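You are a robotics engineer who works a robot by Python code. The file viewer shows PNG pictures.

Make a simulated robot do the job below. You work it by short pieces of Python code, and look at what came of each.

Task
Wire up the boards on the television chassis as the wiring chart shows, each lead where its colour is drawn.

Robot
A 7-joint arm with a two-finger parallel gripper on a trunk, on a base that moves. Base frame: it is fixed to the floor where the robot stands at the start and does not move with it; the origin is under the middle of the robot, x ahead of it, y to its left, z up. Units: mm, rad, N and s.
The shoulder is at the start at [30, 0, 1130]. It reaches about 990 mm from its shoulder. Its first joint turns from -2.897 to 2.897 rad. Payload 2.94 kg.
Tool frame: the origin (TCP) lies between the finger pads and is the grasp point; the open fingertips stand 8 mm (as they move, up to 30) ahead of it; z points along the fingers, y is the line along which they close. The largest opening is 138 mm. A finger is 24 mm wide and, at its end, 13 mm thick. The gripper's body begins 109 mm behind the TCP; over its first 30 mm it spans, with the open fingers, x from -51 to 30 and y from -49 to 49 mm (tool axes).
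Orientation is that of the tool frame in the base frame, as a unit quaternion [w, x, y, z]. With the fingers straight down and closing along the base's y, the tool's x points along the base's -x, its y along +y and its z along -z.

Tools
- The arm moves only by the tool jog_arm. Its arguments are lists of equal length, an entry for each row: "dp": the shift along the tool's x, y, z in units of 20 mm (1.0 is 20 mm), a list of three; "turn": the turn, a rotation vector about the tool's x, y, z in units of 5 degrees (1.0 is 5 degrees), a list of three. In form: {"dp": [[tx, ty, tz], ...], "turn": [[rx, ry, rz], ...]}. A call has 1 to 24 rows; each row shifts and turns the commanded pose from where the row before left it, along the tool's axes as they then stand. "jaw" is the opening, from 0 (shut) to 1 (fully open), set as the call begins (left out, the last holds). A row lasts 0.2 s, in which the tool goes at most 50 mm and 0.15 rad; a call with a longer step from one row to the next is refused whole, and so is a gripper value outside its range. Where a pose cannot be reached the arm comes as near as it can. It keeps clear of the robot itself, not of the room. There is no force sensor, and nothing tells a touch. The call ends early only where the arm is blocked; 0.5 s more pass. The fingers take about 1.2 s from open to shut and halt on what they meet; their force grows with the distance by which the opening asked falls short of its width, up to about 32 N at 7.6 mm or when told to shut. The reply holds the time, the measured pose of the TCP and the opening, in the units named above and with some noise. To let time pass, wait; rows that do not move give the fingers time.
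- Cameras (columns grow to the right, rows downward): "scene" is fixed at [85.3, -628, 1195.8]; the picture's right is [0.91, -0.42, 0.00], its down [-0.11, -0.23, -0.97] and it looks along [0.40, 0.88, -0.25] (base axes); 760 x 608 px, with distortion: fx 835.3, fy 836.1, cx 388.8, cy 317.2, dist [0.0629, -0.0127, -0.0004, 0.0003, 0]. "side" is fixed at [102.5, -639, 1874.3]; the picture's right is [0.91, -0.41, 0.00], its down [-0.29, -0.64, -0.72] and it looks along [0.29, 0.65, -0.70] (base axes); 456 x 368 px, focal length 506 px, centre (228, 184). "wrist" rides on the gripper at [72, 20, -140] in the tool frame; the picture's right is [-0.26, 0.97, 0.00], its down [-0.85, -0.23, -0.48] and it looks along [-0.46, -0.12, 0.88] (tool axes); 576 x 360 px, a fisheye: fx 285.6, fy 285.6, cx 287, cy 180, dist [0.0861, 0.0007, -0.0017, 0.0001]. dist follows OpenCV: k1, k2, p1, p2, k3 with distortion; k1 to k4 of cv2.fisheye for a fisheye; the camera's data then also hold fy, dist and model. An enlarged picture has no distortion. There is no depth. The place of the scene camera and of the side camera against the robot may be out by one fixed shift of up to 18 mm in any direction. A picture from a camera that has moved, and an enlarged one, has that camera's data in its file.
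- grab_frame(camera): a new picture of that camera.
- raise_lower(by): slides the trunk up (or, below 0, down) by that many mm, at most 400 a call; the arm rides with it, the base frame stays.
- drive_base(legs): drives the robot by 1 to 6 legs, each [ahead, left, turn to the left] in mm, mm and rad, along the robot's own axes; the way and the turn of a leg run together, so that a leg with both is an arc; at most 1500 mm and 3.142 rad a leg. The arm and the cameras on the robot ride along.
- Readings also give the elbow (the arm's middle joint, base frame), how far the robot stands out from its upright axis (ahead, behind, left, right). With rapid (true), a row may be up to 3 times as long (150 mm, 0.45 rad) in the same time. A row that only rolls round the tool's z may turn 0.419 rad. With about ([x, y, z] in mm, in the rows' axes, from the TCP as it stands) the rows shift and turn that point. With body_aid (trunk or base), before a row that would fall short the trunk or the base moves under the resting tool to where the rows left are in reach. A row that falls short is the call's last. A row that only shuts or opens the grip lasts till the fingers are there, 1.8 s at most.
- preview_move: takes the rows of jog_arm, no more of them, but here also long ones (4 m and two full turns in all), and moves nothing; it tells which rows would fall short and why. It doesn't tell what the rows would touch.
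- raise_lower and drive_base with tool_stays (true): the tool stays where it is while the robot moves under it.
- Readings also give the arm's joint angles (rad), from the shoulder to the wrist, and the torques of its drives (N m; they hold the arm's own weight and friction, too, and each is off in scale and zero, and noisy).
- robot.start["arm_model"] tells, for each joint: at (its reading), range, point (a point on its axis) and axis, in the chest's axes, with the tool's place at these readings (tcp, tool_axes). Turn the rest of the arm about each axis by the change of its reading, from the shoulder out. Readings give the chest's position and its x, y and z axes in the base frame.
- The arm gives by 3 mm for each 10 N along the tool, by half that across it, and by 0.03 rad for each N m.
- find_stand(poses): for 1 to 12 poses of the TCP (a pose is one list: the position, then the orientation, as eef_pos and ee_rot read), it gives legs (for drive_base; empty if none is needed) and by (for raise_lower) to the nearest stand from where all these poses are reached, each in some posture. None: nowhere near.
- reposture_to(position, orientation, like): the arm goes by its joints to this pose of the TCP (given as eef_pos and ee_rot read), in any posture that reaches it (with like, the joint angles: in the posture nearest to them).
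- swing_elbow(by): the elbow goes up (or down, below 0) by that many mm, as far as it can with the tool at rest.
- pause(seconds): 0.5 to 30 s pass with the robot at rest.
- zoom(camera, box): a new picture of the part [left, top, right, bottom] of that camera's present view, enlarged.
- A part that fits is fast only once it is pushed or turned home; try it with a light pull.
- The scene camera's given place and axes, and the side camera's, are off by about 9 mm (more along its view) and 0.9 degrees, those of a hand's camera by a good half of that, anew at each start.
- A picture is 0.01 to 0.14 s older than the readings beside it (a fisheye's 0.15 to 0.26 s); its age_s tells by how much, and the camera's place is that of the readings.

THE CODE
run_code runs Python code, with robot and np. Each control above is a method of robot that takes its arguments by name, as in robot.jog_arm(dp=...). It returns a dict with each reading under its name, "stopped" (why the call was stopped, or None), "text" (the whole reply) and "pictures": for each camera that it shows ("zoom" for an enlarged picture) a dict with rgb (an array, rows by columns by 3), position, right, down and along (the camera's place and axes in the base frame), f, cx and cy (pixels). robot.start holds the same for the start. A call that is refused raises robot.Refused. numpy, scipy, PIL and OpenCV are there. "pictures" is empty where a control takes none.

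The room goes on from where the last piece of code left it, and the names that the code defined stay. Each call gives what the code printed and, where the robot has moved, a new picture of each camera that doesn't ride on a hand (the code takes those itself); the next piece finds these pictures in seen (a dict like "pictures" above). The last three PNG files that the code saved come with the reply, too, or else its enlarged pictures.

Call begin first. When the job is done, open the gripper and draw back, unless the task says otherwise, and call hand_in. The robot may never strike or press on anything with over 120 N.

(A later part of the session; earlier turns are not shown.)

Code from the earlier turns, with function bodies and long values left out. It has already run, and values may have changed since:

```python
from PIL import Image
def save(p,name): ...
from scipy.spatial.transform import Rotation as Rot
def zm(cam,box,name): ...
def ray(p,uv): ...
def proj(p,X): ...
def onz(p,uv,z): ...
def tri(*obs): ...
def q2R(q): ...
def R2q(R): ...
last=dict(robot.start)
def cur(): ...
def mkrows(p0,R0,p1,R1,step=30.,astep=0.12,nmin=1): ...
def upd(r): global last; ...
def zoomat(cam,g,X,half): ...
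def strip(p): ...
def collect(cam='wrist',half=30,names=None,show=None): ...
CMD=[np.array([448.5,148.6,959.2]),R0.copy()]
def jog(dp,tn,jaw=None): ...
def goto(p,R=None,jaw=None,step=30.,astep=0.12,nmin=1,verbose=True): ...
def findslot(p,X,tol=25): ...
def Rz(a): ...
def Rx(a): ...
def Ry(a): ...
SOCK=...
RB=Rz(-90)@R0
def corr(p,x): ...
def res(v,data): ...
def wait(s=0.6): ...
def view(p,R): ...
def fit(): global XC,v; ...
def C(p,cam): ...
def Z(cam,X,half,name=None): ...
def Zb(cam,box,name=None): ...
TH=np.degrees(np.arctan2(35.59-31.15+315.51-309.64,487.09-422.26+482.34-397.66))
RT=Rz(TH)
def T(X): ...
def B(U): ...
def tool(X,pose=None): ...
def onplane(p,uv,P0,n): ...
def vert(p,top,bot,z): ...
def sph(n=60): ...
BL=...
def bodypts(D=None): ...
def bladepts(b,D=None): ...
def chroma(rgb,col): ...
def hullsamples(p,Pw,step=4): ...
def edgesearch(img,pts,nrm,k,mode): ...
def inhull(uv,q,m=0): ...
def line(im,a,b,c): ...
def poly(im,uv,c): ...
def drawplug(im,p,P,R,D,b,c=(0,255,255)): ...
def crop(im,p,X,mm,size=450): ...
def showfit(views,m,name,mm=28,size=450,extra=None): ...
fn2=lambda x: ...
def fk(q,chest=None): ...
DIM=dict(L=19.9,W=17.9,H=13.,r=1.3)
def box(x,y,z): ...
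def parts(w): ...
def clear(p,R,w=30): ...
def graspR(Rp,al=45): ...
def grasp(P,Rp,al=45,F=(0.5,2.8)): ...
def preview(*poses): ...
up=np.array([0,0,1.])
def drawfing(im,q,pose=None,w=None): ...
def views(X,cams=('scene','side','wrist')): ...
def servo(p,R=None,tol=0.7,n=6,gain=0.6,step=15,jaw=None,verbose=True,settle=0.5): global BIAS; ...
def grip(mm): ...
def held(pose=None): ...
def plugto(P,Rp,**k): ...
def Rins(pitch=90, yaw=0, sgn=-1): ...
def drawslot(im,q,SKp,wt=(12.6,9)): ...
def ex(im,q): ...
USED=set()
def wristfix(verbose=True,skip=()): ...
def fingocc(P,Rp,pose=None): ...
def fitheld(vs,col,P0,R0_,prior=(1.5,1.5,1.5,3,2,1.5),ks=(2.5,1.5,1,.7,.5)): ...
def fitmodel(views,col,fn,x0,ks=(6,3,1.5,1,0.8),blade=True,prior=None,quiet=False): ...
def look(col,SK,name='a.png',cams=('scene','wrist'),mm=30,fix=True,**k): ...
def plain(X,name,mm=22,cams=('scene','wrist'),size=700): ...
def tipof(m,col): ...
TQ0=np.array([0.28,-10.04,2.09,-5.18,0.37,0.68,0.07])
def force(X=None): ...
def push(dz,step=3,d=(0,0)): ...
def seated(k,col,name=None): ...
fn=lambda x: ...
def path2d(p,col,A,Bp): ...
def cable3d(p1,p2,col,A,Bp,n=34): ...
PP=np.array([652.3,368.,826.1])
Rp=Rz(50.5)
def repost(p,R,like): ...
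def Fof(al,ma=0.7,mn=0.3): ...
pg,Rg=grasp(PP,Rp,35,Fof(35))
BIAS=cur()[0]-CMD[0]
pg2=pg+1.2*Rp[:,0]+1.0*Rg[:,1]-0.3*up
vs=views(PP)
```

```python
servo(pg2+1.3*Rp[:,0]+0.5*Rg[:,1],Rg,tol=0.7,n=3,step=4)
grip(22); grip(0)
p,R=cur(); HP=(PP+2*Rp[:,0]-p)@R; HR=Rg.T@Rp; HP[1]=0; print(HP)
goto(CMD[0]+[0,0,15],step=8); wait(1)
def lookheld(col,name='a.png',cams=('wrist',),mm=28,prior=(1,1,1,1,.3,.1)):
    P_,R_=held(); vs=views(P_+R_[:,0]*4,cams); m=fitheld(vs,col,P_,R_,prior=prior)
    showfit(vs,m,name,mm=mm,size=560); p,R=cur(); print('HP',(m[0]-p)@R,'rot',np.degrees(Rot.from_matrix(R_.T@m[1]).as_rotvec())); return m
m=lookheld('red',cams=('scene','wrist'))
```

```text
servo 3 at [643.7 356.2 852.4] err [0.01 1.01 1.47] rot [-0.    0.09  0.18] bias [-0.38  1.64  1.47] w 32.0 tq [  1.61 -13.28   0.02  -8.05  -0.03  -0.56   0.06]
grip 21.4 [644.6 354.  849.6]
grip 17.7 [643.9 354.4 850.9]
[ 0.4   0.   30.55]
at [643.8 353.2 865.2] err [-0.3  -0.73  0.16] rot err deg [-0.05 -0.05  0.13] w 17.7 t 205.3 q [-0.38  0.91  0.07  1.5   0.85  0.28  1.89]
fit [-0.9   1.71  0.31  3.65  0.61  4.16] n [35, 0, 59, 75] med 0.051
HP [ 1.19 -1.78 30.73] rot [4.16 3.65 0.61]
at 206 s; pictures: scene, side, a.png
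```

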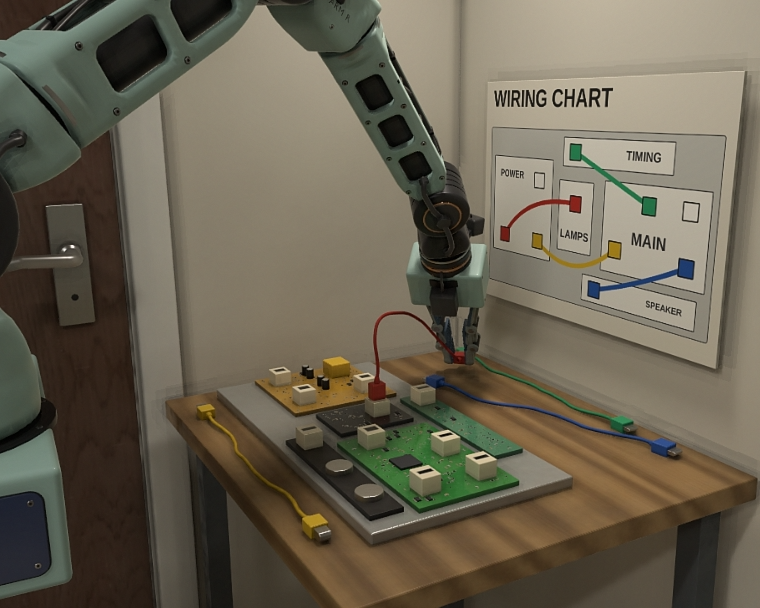

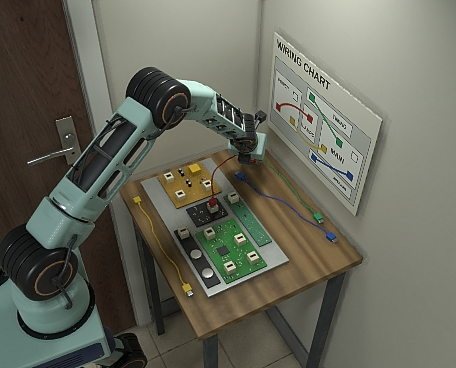

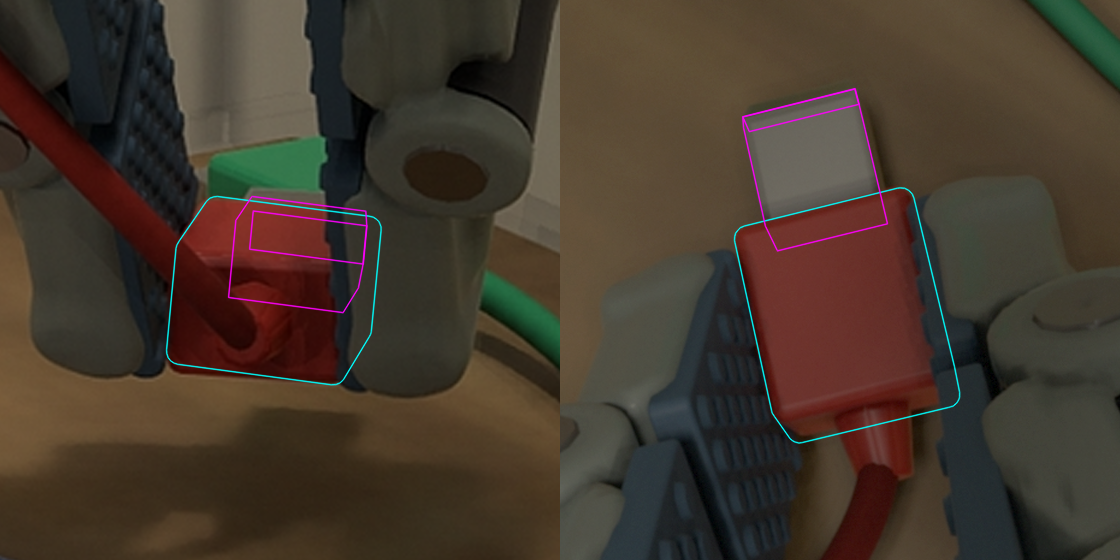

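```python
HP=np.array([0.9,-1.5,30.6])
def Rtool(head,lean,roll=0): return Rz(TH+head)@graspR(np.eye(3),lean)@Rz(roll)
def via(U,R,**k):
    p=B(U)-R@HP; c=clear(p,R,18); mn=np.array(list(c.values())).min(0); print('clear',mn)
    assert mn[0]>3 and mn[1]>3
    k.setdefault('step',20); k.setdefault('astep',0.09); return goto(p,R,**k)
via([640,305,930],Rtool(50,35)); via([560,335,965],Rtool(70,35)); via([470,355,970],Rtool(95,35)); via([418,350,970],Rtool(100,35,-10)); wait()
```

```text
clear [ 83 119 104]
at [607.5 332.2 954.7] err [-0.45 -0.44  0.15] rot err deg [ 0.06 -0.01  0.11] w 17.7 t 207.8 q [-0.38  0.66  0.03  1.66  0.81  0.39  1.9 ]
clear [152  94 139]
at [530.3 354.8 989.8] err [-1.71  0.06  0.25] rot err deg [0.2  0.28 0.21] w 17.7 t 209.2 q [-0.31  0.55  0.14  1.75  0.76  0.57  1.67]
clear [198  79 144]
at [448.3 370.5 995.9] err [-0.49  1.84  1.35] rot err deg [0.17 0.01 0.24] w 17.7 t 210.7 q [-0.26  0.53  0.25  1.78  0.69  0.77  1.39]
clear [235  79 142]
at [397.2 362.4 994.4] err [-1.67  1.61 -0.31] rot err deg [ 0.19 -0.12  0.06] w 17.7 t 211.7 q [-0.21  0.46  0.33  1.92  0.69  0.74  1.13]
at 212 s; pictures: scene, side
```

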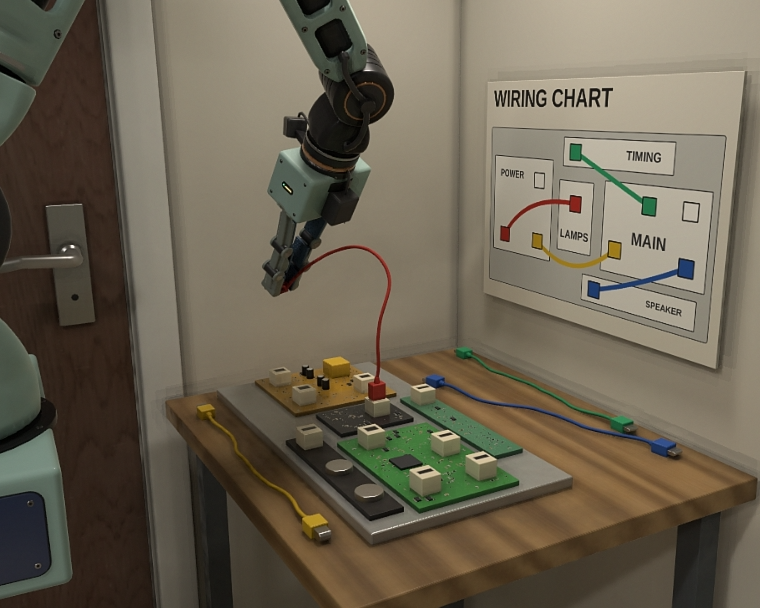

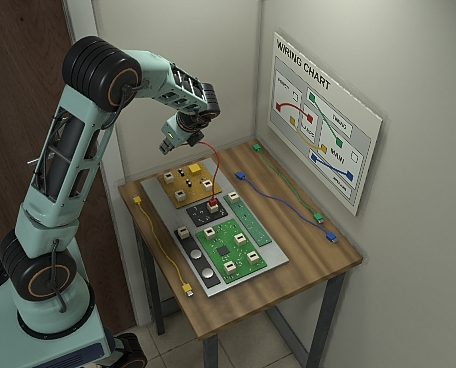

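```python
via([410,340,965],Rtool(100,15,-90)); wait(1)
def fitheld(vs,col,P0,R0_,prior=(1.5,1.5,1.5,3,2,1.5),ks=(2.5,1.5,1,.7,.5),lock=()):
    # parameters: world shift, then pitch, yaw, roll of the plug; lock = indices held at zero
    mk=np.ones(6); mk[list(lock)]=0
    fn=lambda x:(P0+x[:3]*mk[:3],R0_@Rot.from_rotvec(np.radians([x[5]*mk[5],x[3]*mk[3],x[4]*mk[4]])).as_matrix(),DIM,BL[col])
    oc,p,R=fingocc(P0,R0_); vs2=[]
    for q in vs:
        q=dict(q); y=((q['position']-P0)@R)[1]
        q['occ']=[o for o,sg in zip(oc,(-1,1)) if sg*y>0 or abs(y)<9]; vs2.append(q)
    x=fitmodel(vs2,col,fn,np.zeros(6),ks=ks,prior=np.array(prior)*3); return fn(x)
m=lookheld('red',cams=('scene','side','wrist'),prior=(2,2,2,3,2,2))
plain(held()[0],'b.png',mm=30,cams=('scene','side','wrist'),size=520)
```

```text
clear [261  77 141]
at [388.5 361.6 995.1] err [0.43 0.26 0.15] rot err deg [0.15 0.13 0.2 ] w 18.4 t 216.0 q [-0.33  0.45  0.41  1.81  0.09  0.8   0.4 ]
fit [-1.92  1.3   0.12 -1.85  0.85 -0.28] n [29, 78, 23, 21, 58, 66] med 0.111
HP [ 2.45  0.2  30.94] rot [-0.28 -1.85  0.85]
at 217 s; pictures: scene, side, a.png, b.png
```

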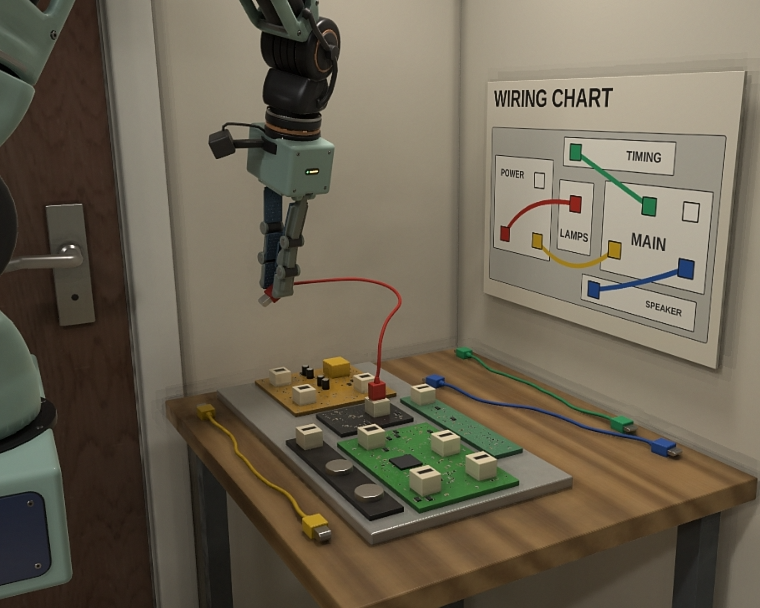

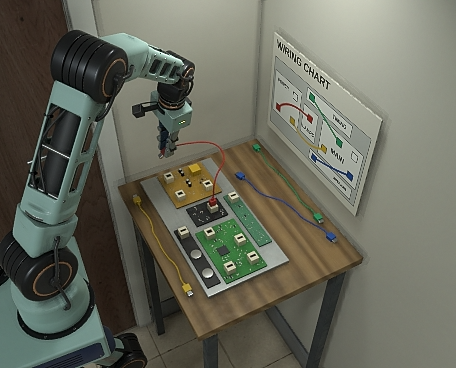

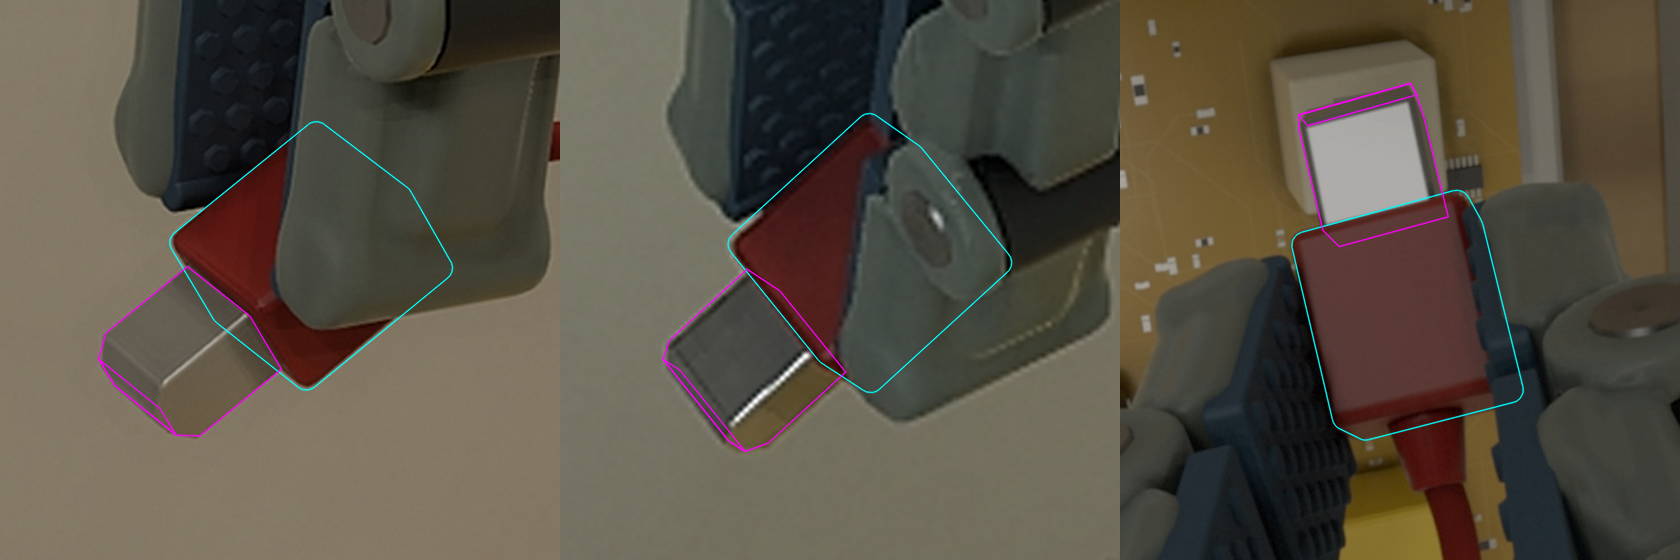

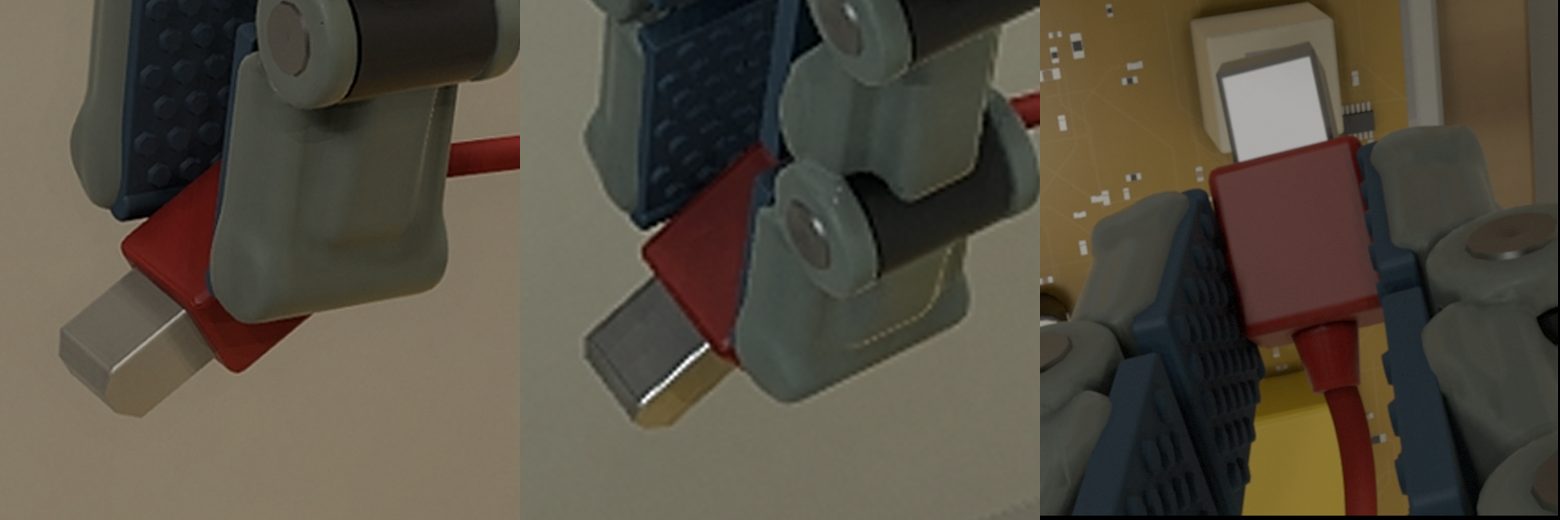

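```python
p,R=cur(); HP=(m[0]-p)@R; HR=HR@Ry(-1.85)
SK=np.array(SOCK['P_red']); Ri=Rins(90)@HR.T
via([412,350,950],Rtool(95,35,-150)); via([415,358,925],Ri); via(T(SK)+[0,0,22.5+12],Ri,step=10); wait(1)
def look(col,SK,name='a.png',cams=('scene','wrist'),mm=26,fix=True,lock=(3,4,5),**k):
    global HP
    P_,R_=held(); xw=wristfix() if fix else np.zeros(6)
    X=P_+R_[:,0]*14
    vs=[Z(c,X,{'scene':62,'side':38,'wrist':48}[c]) for c in cams]
    vs=[corr(p,xw) if p['cam']=='wrist' else p for p in vs]
    m=fitheld(vs,col,P_,R_,lock=lock,**k)
    wt=(12.6,9) if col in('red','yel') else (15,5.5)
    ims=[]
    for p in vs:
        im,q=crop(p['rgb'],p,X,mm,640 if len(vs)<3 else 520); drawplug(im,q,*m); drawslot(im,q,SK,wt); ims.append(im)
    Image.fromarray(np.hstack(ims)).save(name)
    print('tip-socket (u,w,z)',T(tipof(m,col)-SK),'axis',T(m[1][:,0]),'width axis',T(m[1][:,1]))
    p,R=cur(); print('HP',(m[0]-p)@R)
    return m
m=look('red',SK,cams=('scene','side','wrist'))
g=robot.grab_frame(camera='wrist')['pictures']['wrist']; save(g,'c.png')
```

```text
clear [257  77 120]
at [392.2 360.9 976. ] err [ 1.37 -0.94 -0.51] rot err deg [0.03 0.01 0.3 ] w 18.4 t 219.7 q [ 0.25  0.64  0.93  1.99  0.15  0.51 -0.81]
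clear [270  80  98]
at [391.6 360.1 943. ] err [ 0.33 -1.11 -0.97] rot err deg [ 0.26  0.1  -0.03] w 18.4 t 221.6 q [ 0.6   1.16  1.19  2.14 -0.09  0.21 -1.42]
clear [267  77  63]
at [395.2 363.8 907.8] err [ 1.13 -0.79 -1.43] rot err deg [ 0.23  0.21 -0.06] w 18.4 t 222.7 q [ 0.56  1.23  1.13  2.1  -0.13  0.18 -1.45]
wristfix [ 0.56 -0.14 -1.73  0.23 -0.01  0.17] [('P_red', [0.01, -0.01]), ('P_yel', [0.0, 0.02]), ('P_empty', [-0.01, -0.01])]
fit [-0.83 -1.02  0.78  0.    0.    0.  ] n [46, 48, 5, 1, 59, 80] med 0.081
tip-socket (u,w,z) [-0.02 -1.83 11.61] axis [-0.  0. -1.] width axis [ 1.  0. -0.]
HP [ 2.32  1.1  29.71]
at 224 s; pictures: scene, side, a.png, c.png
```

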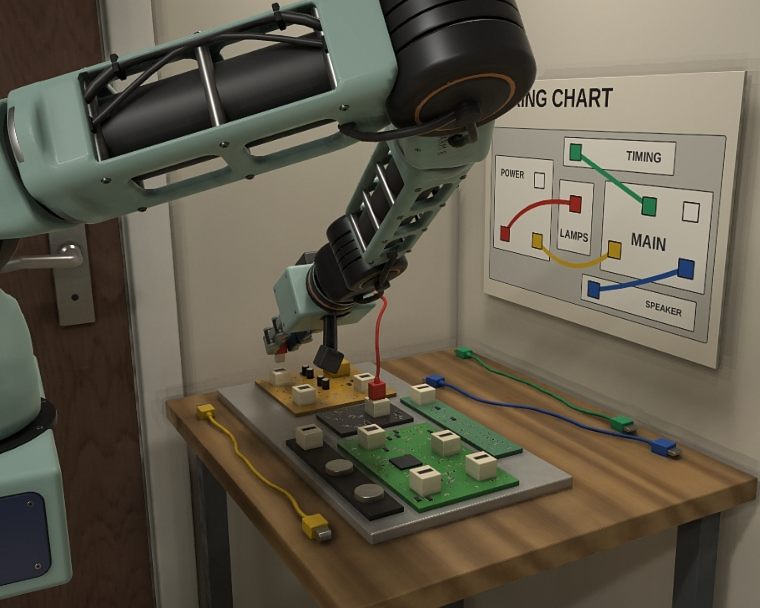

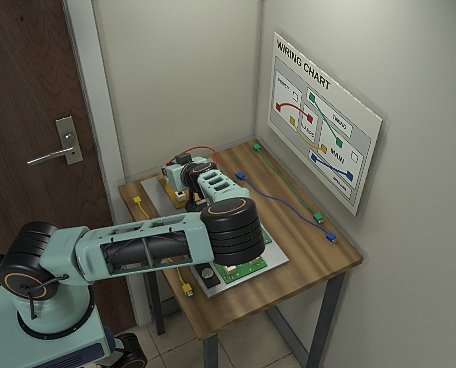

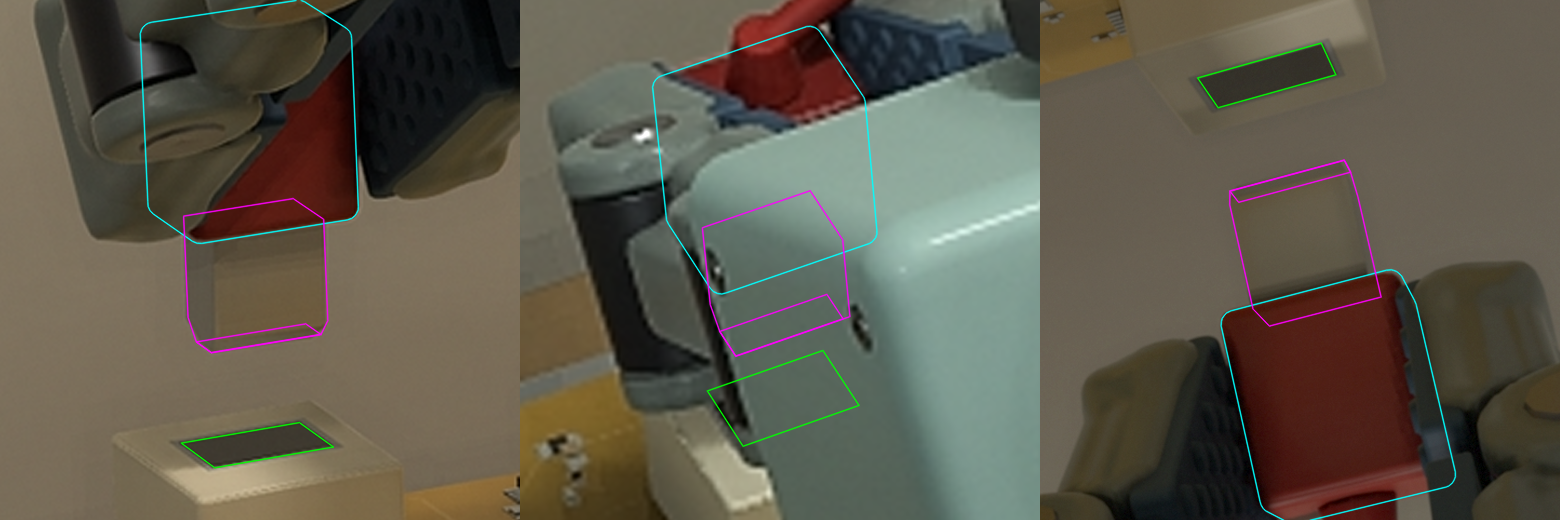

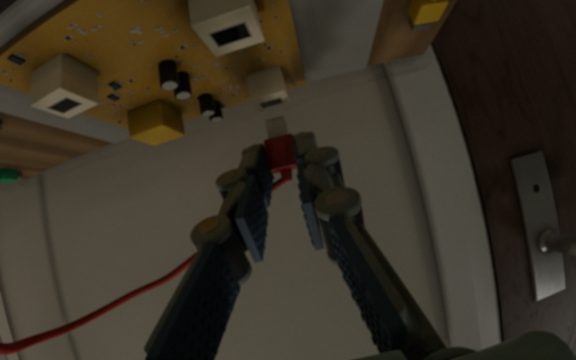

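```python
def align(col,SK,m,h=1.8,tol=(0.45,0.8),n=5,cams=('scene','wrist'),**k):
    global HP,BIAS
    for i in range(n):
        p,R=cur(); HP=(m[0]-p)@R
        e=tipof(m,col)-(SK+[0,0,h]); eT=T(e)
        if abs(eT[0])<tol[0] and abs(eT[1])<tol[1] and abs(eT[2])<1.0: print('aligned'); return m
        if i==0 and np.linalg.norm(e)>3: BIAS=p-CMD[0]; goto(p-e-BIAS,step=6,verbose=False)
        else: goto(CMD[0]-e*0.6,step=6,verbose=False)
        wait(0.7); m=look(col,SK,cams=cams,**k)
    p,R=cur(); HP=(m[0]-p)@R
    return m
m=align('red',SK,m,h=2.2,cams=('scene','side','wrist'))
plain(SK+[0,0,8],'b.png')
```

```text
wristfix [ 0.01  0.15 -1.42  0.   -0.16  0.1 ] [('P_yel', [0.01, 0.01]), ('P_empty', [-0.01, -0.0])]
fit [-0.86  0.45 -0.33  0.    0.    0.  ] n [43, 42, 5, 1, 59, 65] med 0.074
tip-socket (u,w,z) [-0.72  0.58  3.38] axis [-0.  0. -1.] width axis [ 1.  0. -0.]
HP [ 2.32  1.92 30.33]
wristfix [-0.03  0.18 -1.42  0.   -0.16  0.09] [('P_yel', [0.01, 0.01]), ('P_empty', [-0.01, -0.0])]
fit [-0.05  0.08  0.01  0.    0.    0.  ] n [44, 42, 5, 1, 61, 67] med 0.076
tip-socket (u,w,z) [-0.66  0.66  3.4 ] axis [-0.  0. -1.] width axis [ 1.  0. -0.]
HP [ 2.26  1.97 30.39]
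wristfix [-0.1  -0.84 -1.72  0.11  0.17  0.03] [('P_red', [0.02, -0.0]), ('P_yel', [-0.01, 0.0]), ('P_empty', [-0.0, -0.0])]
fit [ 0.73  0.18 -0.73  0.    0.    0.  ] n [47, 46, 5, 1, 64, 71] med 0.121
tip-socket (u,w,z) [0.22 0.08 2.16] axis [-0.  0. -1.] width axis [ 1.  0. -0.]
HP [ 2.81  1.23 30.9 ]
aligned
at 227 s; pictures: scene, side, a.png, b.png
```

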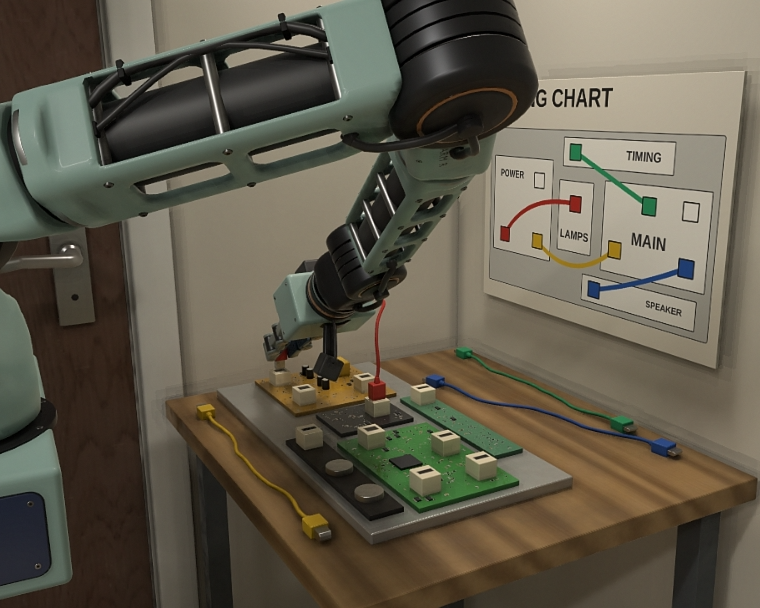

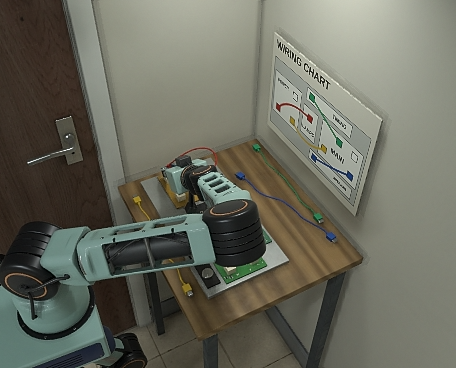

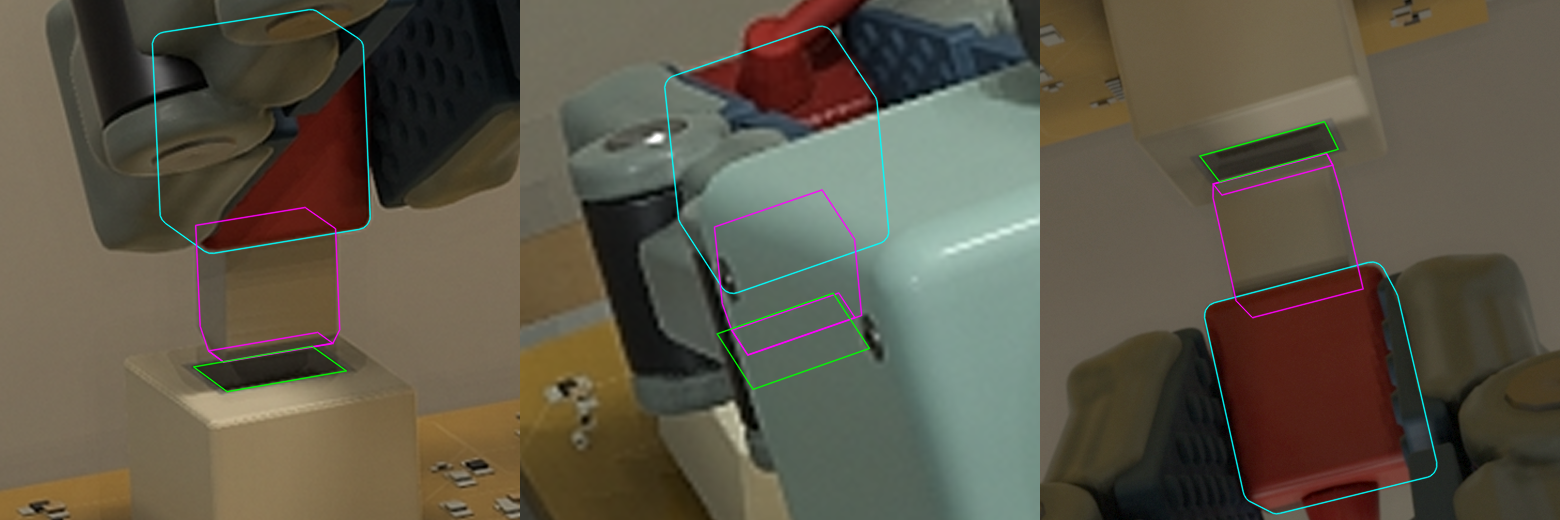

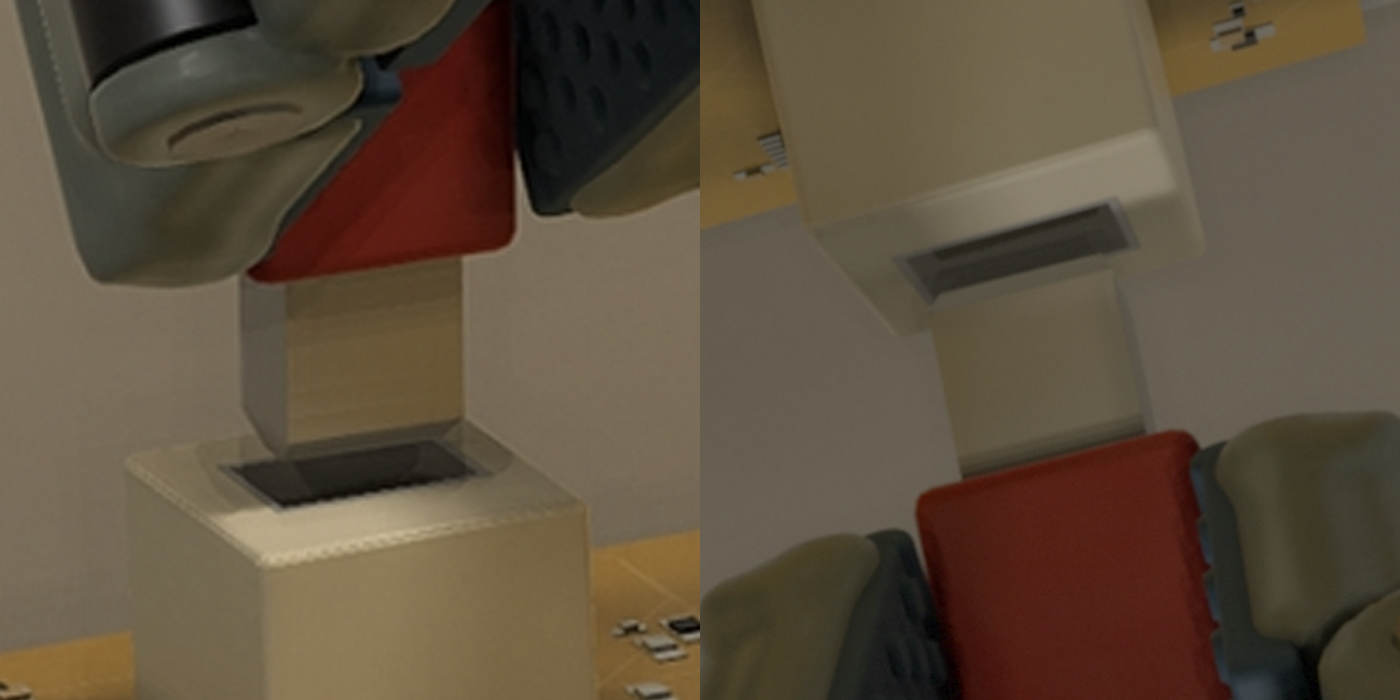

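```python
def tare():
    global TQ0,Z0
    t=[]
    for i in range(3): wait(0.5); t.append(last['joint torques'])
    TQ0=np.mean(t,0); Z0=cur()[0].copy(); print('tare at',Z0,'meas-cmd',Z0-CMD[0])
USED.add('P_red'); tare()
push(7); plain(SK+[0,0,8],'b.png')
```

```text
tare at [395.6 364.9 899.7] meas-cmd [ 0.76 -0.83  1.31]
push 7 at [396.  365.5 895.2] meas-cmd [ 1.16 -0.23  3.81] rot [0.19 0.17 0.01] w 18.4 F [-0.38  2.69 -2.34]
at 230 s; pictures: scene, side, b.png
```

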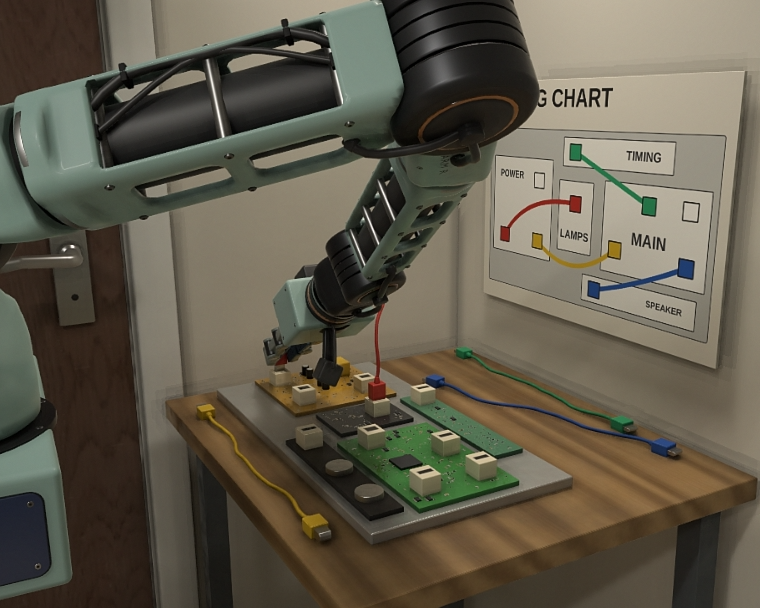

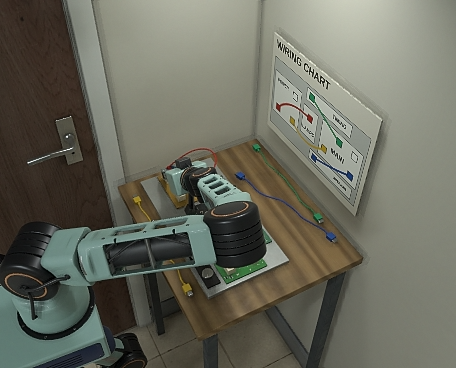

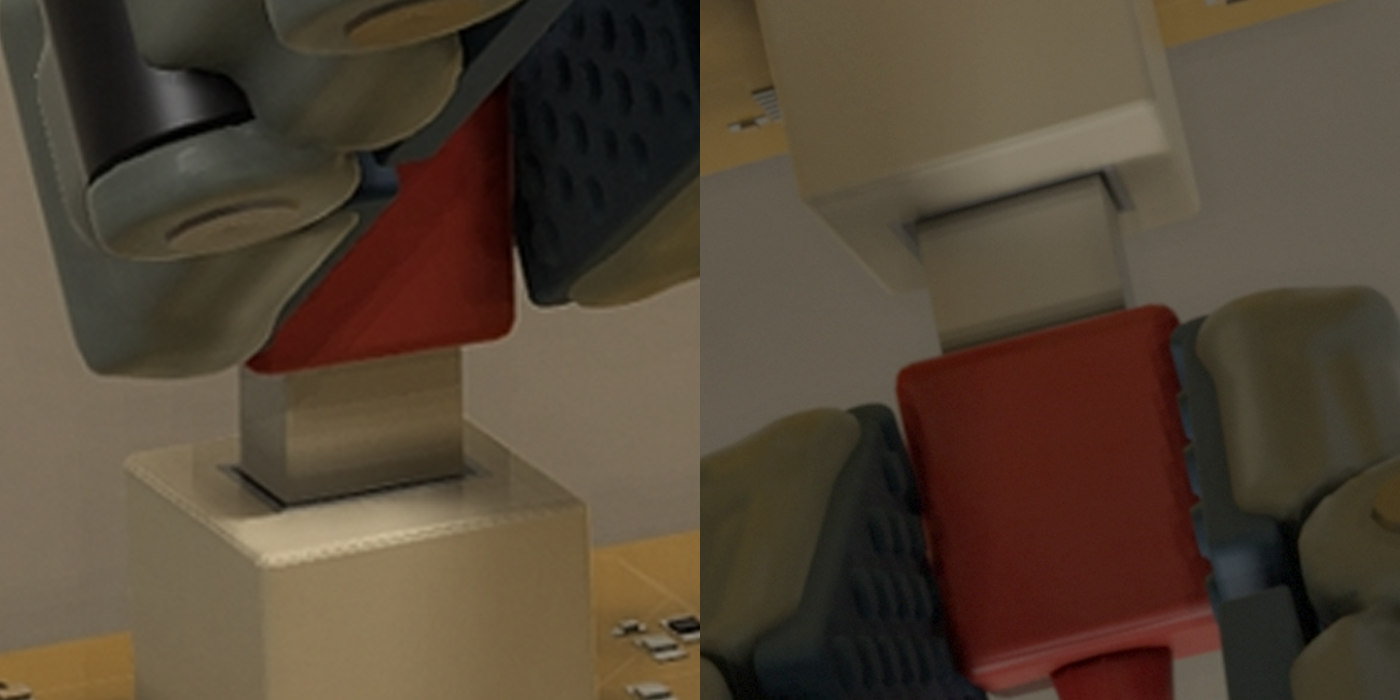

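```python
def home(maxn=7,fmax=13,dz=3):
    for i in range(maxn):
        push(dz)
        if force()[2]<-fmax: break
    print('travel',Z0[2]-cur()[0][2])
push(3,d=(0,-0.5)); push(3); push(3); push(3); print(Z0[2]-cur()[0][2])
plain(SK+[0,0,8],'b.png')
```

```text
push 3 at [395.5 363.6 889.5] meas-cmd [ 0.62 -1.63  1.11] rot [ 0.19  0.1  -0.21] w 18.4 F [-0.29  2.15 -3.28]
push 3 at [394.7 364.  888.8] meas-cmd [-0.18 -1.23  3.41] rot [ 0.59  0.08 -0.13] w 18.4 F [-1.1   1.92 -6.63]
push 3 at [394.8 363.9 887.8] meas-cmd [-0.08 -1.33  5.41] rot [ 0.85 -0.02 -0.1 ] w 18.4 F [-0.29  0.55 -7.99]
push 3 at [396.  364.2 884.3] meas-cmd [ 1.12 -1.03  4.91] rot [0.59 0.14 0.09] w 18.4 F [ 0.58  1.11 -7.22]
15.400000000000091
at 235 s; pictures: scene, side, b.png
```

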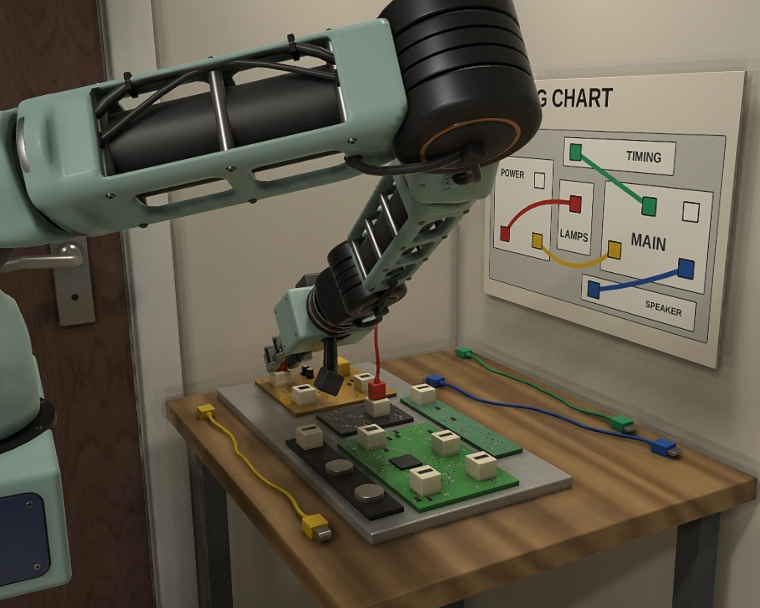

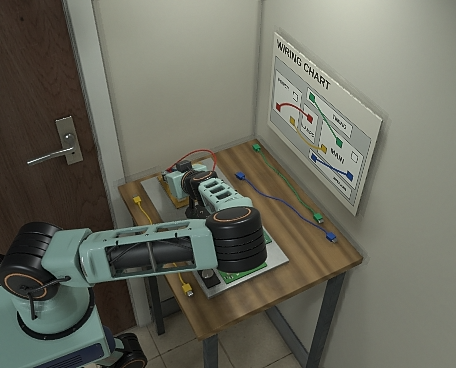

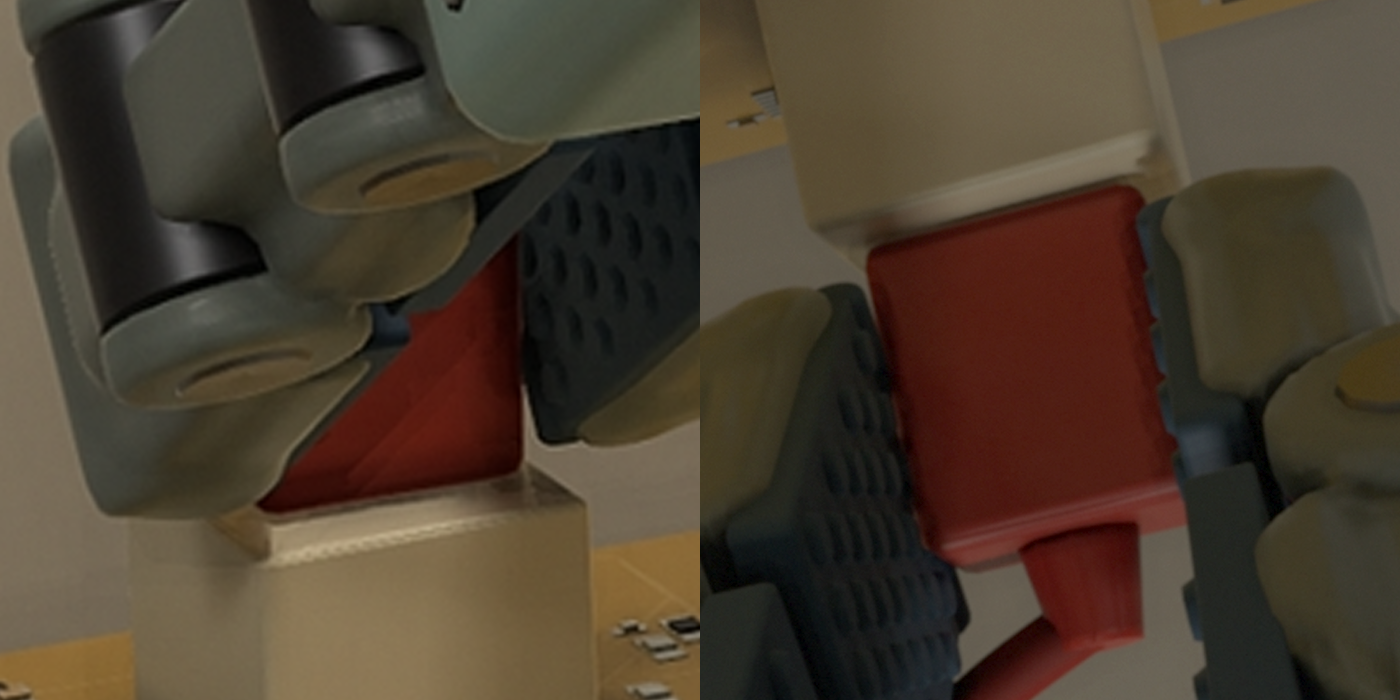

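```python
def finish():
    push(2.5); z0=cur()[0][2]; gap=z0-CMD[0][2]
    push(-gap); push(-2); push(-1.5); f=force()[2]
    if f<3.5: push(-1.0); f=force()[2]
    dz=cur()[0][2]-z0; print('pull',f,'rise',dz)
    push(CMD[0][2]-z0+3); push(-3)
    return dz<1.2 and f>3
ok=finish(); print(ok)
if ok:
    grip(32); goto(CMD[0]-CMD[1][:,2]*30+[0,0,15],step=10); goto(CMD[0]+B([-30,-60,90]),Rtool(90,35,180)); wait()
```

```text
push 2.5 at [395.9 364.1 884.1] meas-cmd [ 1.02 -1.13  7.21] rot [ 0.67 -0.07 -0.03] w 18.0 F [  0.07   2.97 -11.62]
push -7.214656934459526 at [396.  364.5 884.4] meas-cmd [ 1.12 -0.73  0.3 ] rot [ 0.12  0.17 -0.17] w 18.0 F [-0.07 -0.16 -0.09]
push -2 at [396.1 364.7 884.6] meas-cmd [ 1.22 -0.53 -1.5 ] rot [-0.28  0.26 -0.02] w 18.0 F [0.61 0.85 5.44]
push -1.5 at [395.3 365.5 886.1] meas-cmd [ 0.42  0.27 -1.5 ] rot [-0.35  0.11  0.08] w 18.0 F [0.02 0.14 6.2 ]
pull 6.2038474843962055 rise 2.0
push 6.5 at [394.3 364.4 883.3] meas-cmd [-0.58 -0.83  2.2 ] rot [ 0.64 -0.17 -0.18] w 18.0 F [-2.36  0.38 -6.08]
push -3 at [394.3 364.7 883.5] meas-cmd [-0.58 -0.53 -0.6 ] rot [ 0.2  -0.12 -0.14] w 18.0 F [-3.14 -0.56 -1.62]
False
at 242 s; pictures: scene, side
```

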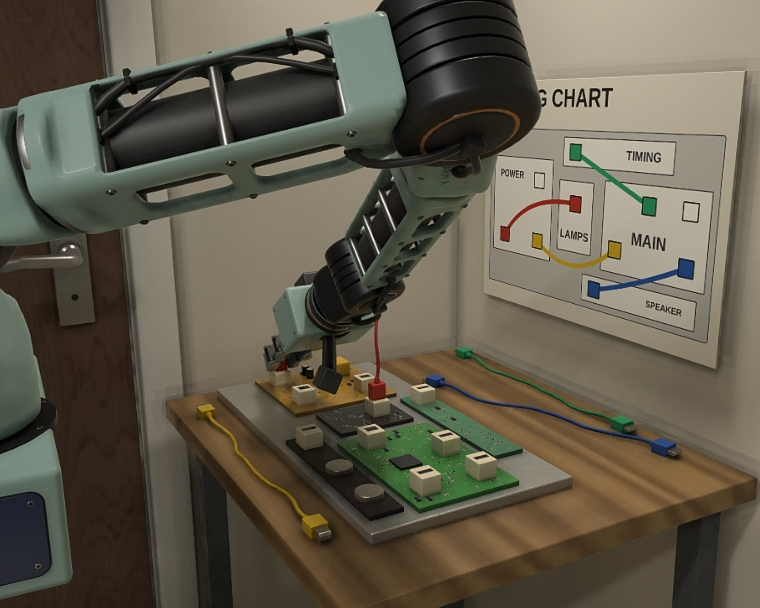

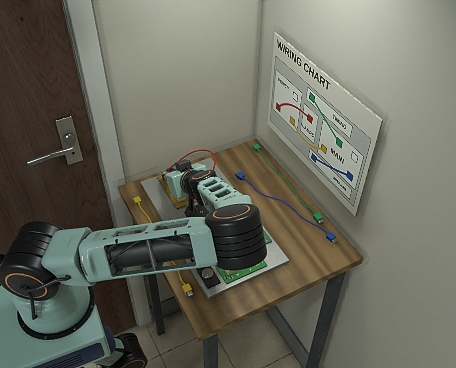

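```python
def snap(X,mm=16,size=500,cam='scene'):
    p=Z(cam,X,62 if cam=='scene' else 48); return crop(p['rgb'],p,X,mm,size)[0]
push(5); i1=snap(SK+[0,0,4]); push(-5); push(-2.5); i2=snap(SK+[0,0,4]); push(7.5); i3=snap(SK+[0,0,4]); push(-4.5)
Image.fromarray(np.hstack([i1,i2,i3])).save('a.png')
```

```text
push 5 at [394.9 364.1 883.7] meas-cmd [ 0.02 -1.13  4.6 ] rot [ 0.49 -0.18 -0.18] w 18.0 F [-2.18  1.36 -8.28]
push -5 at [395.1 364.3 883.8] meas-cmd [ 0.22 -0.93 -0.3 ] rot [ 0.05  0.02 -0.06] w 18.0 F [-1.47 -0.04 -1.95]
push -2.5 at [395.2 364.6 884.1] meas-cmd [ 0.32 -0.63 -2.5 ] rot [-0.35  0.05 -0.14] w 18.0 F [-0.13  0.77  4.46]
push 7.5 at [395.1 364.2 883.7] meas-cmd [ 0.22 -1.03  4.6 ] rot [ 0.49 -0.11  0.04] w 18.0 F [-0.1   3.66 -8.94]
push -4.5 at [395.2 364.5 883.9] meas-cmd [ 0.32 -0.73  0.3 ] rot [ 0.01  0.06 -0.14] w 18.0 F [ 0.79  2.58 -0.89]
at 248 s; pictures: scene, side, a.png
```

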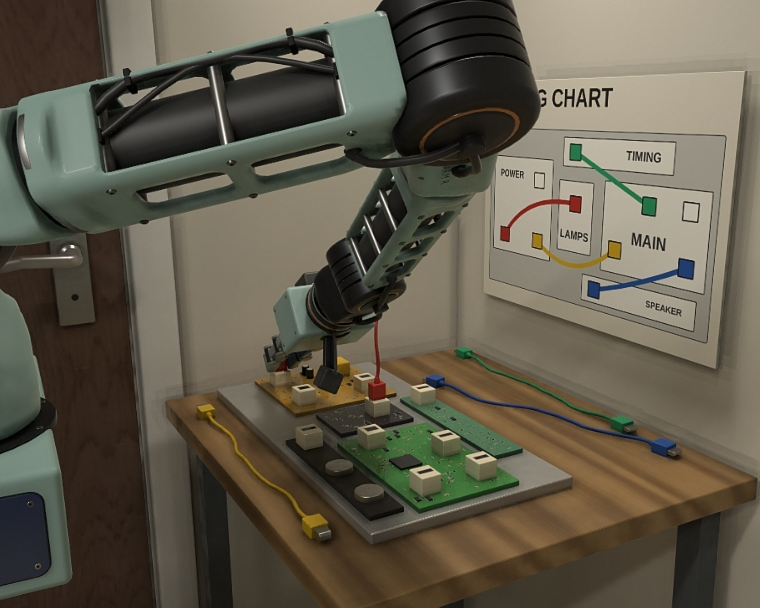

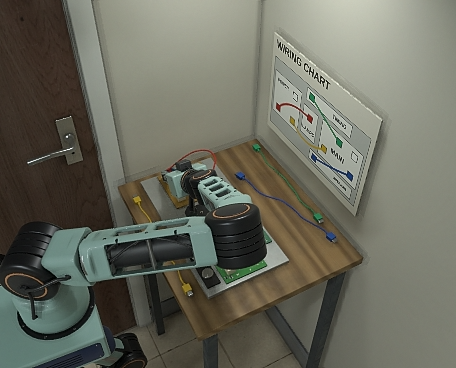

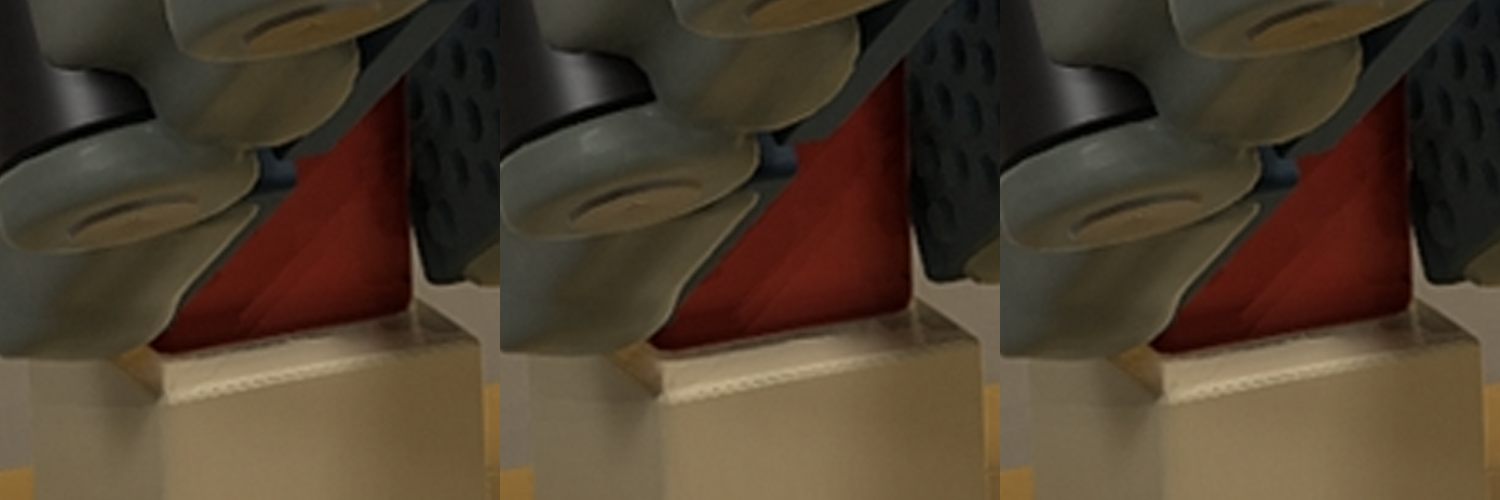

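```python
grip(32); goto(CMD[0]-CMD[1][:,2]*30+[0,0,12],step=10); goto(CMD[0]+B([-25,-70,70]),Rtool(90,40,180)); wait()
goto(B([420,120,1060]),Rtool(90,0,180)); wait()
Zb('scene',[230,260,470,452],'a.png'); seated('P_red','red','b.png')
```

```text
grip 31.8 [394.9 365.9 883.1]
at [396.1 338.  911.9] err [-0.51 -2.17 -0.1 ] rot err deg [ 0.01  0.06 -0.14] w 31.8 t 250.6 q [ 0.64  1.23  1.14  2.13 -0.16  0.22 -1.45]
at [378.7 268.3 982.3] err [ 2.22 -0.32  0.3 ] rot err deg [0.22 0.28 0.04] w 31.8 t 252.0 q [ 0.77  0.75  1.26  2.22 -0.07  0.45 -1.27]
at [ 410.2  149.  1060.4] err [-0.55  0.39  0.4 ] rot err deg [-0.16 -0.01  0.19] w 31.8 t 254.3 q [ 0.58  0.29  1.1   1.94 -0.3   1.08 -0.99]
fit [-0.05  0.2  -0.02] n [92, 33] med 0.151
at 255 s; pictures: scene, side, a.png, b.png
```

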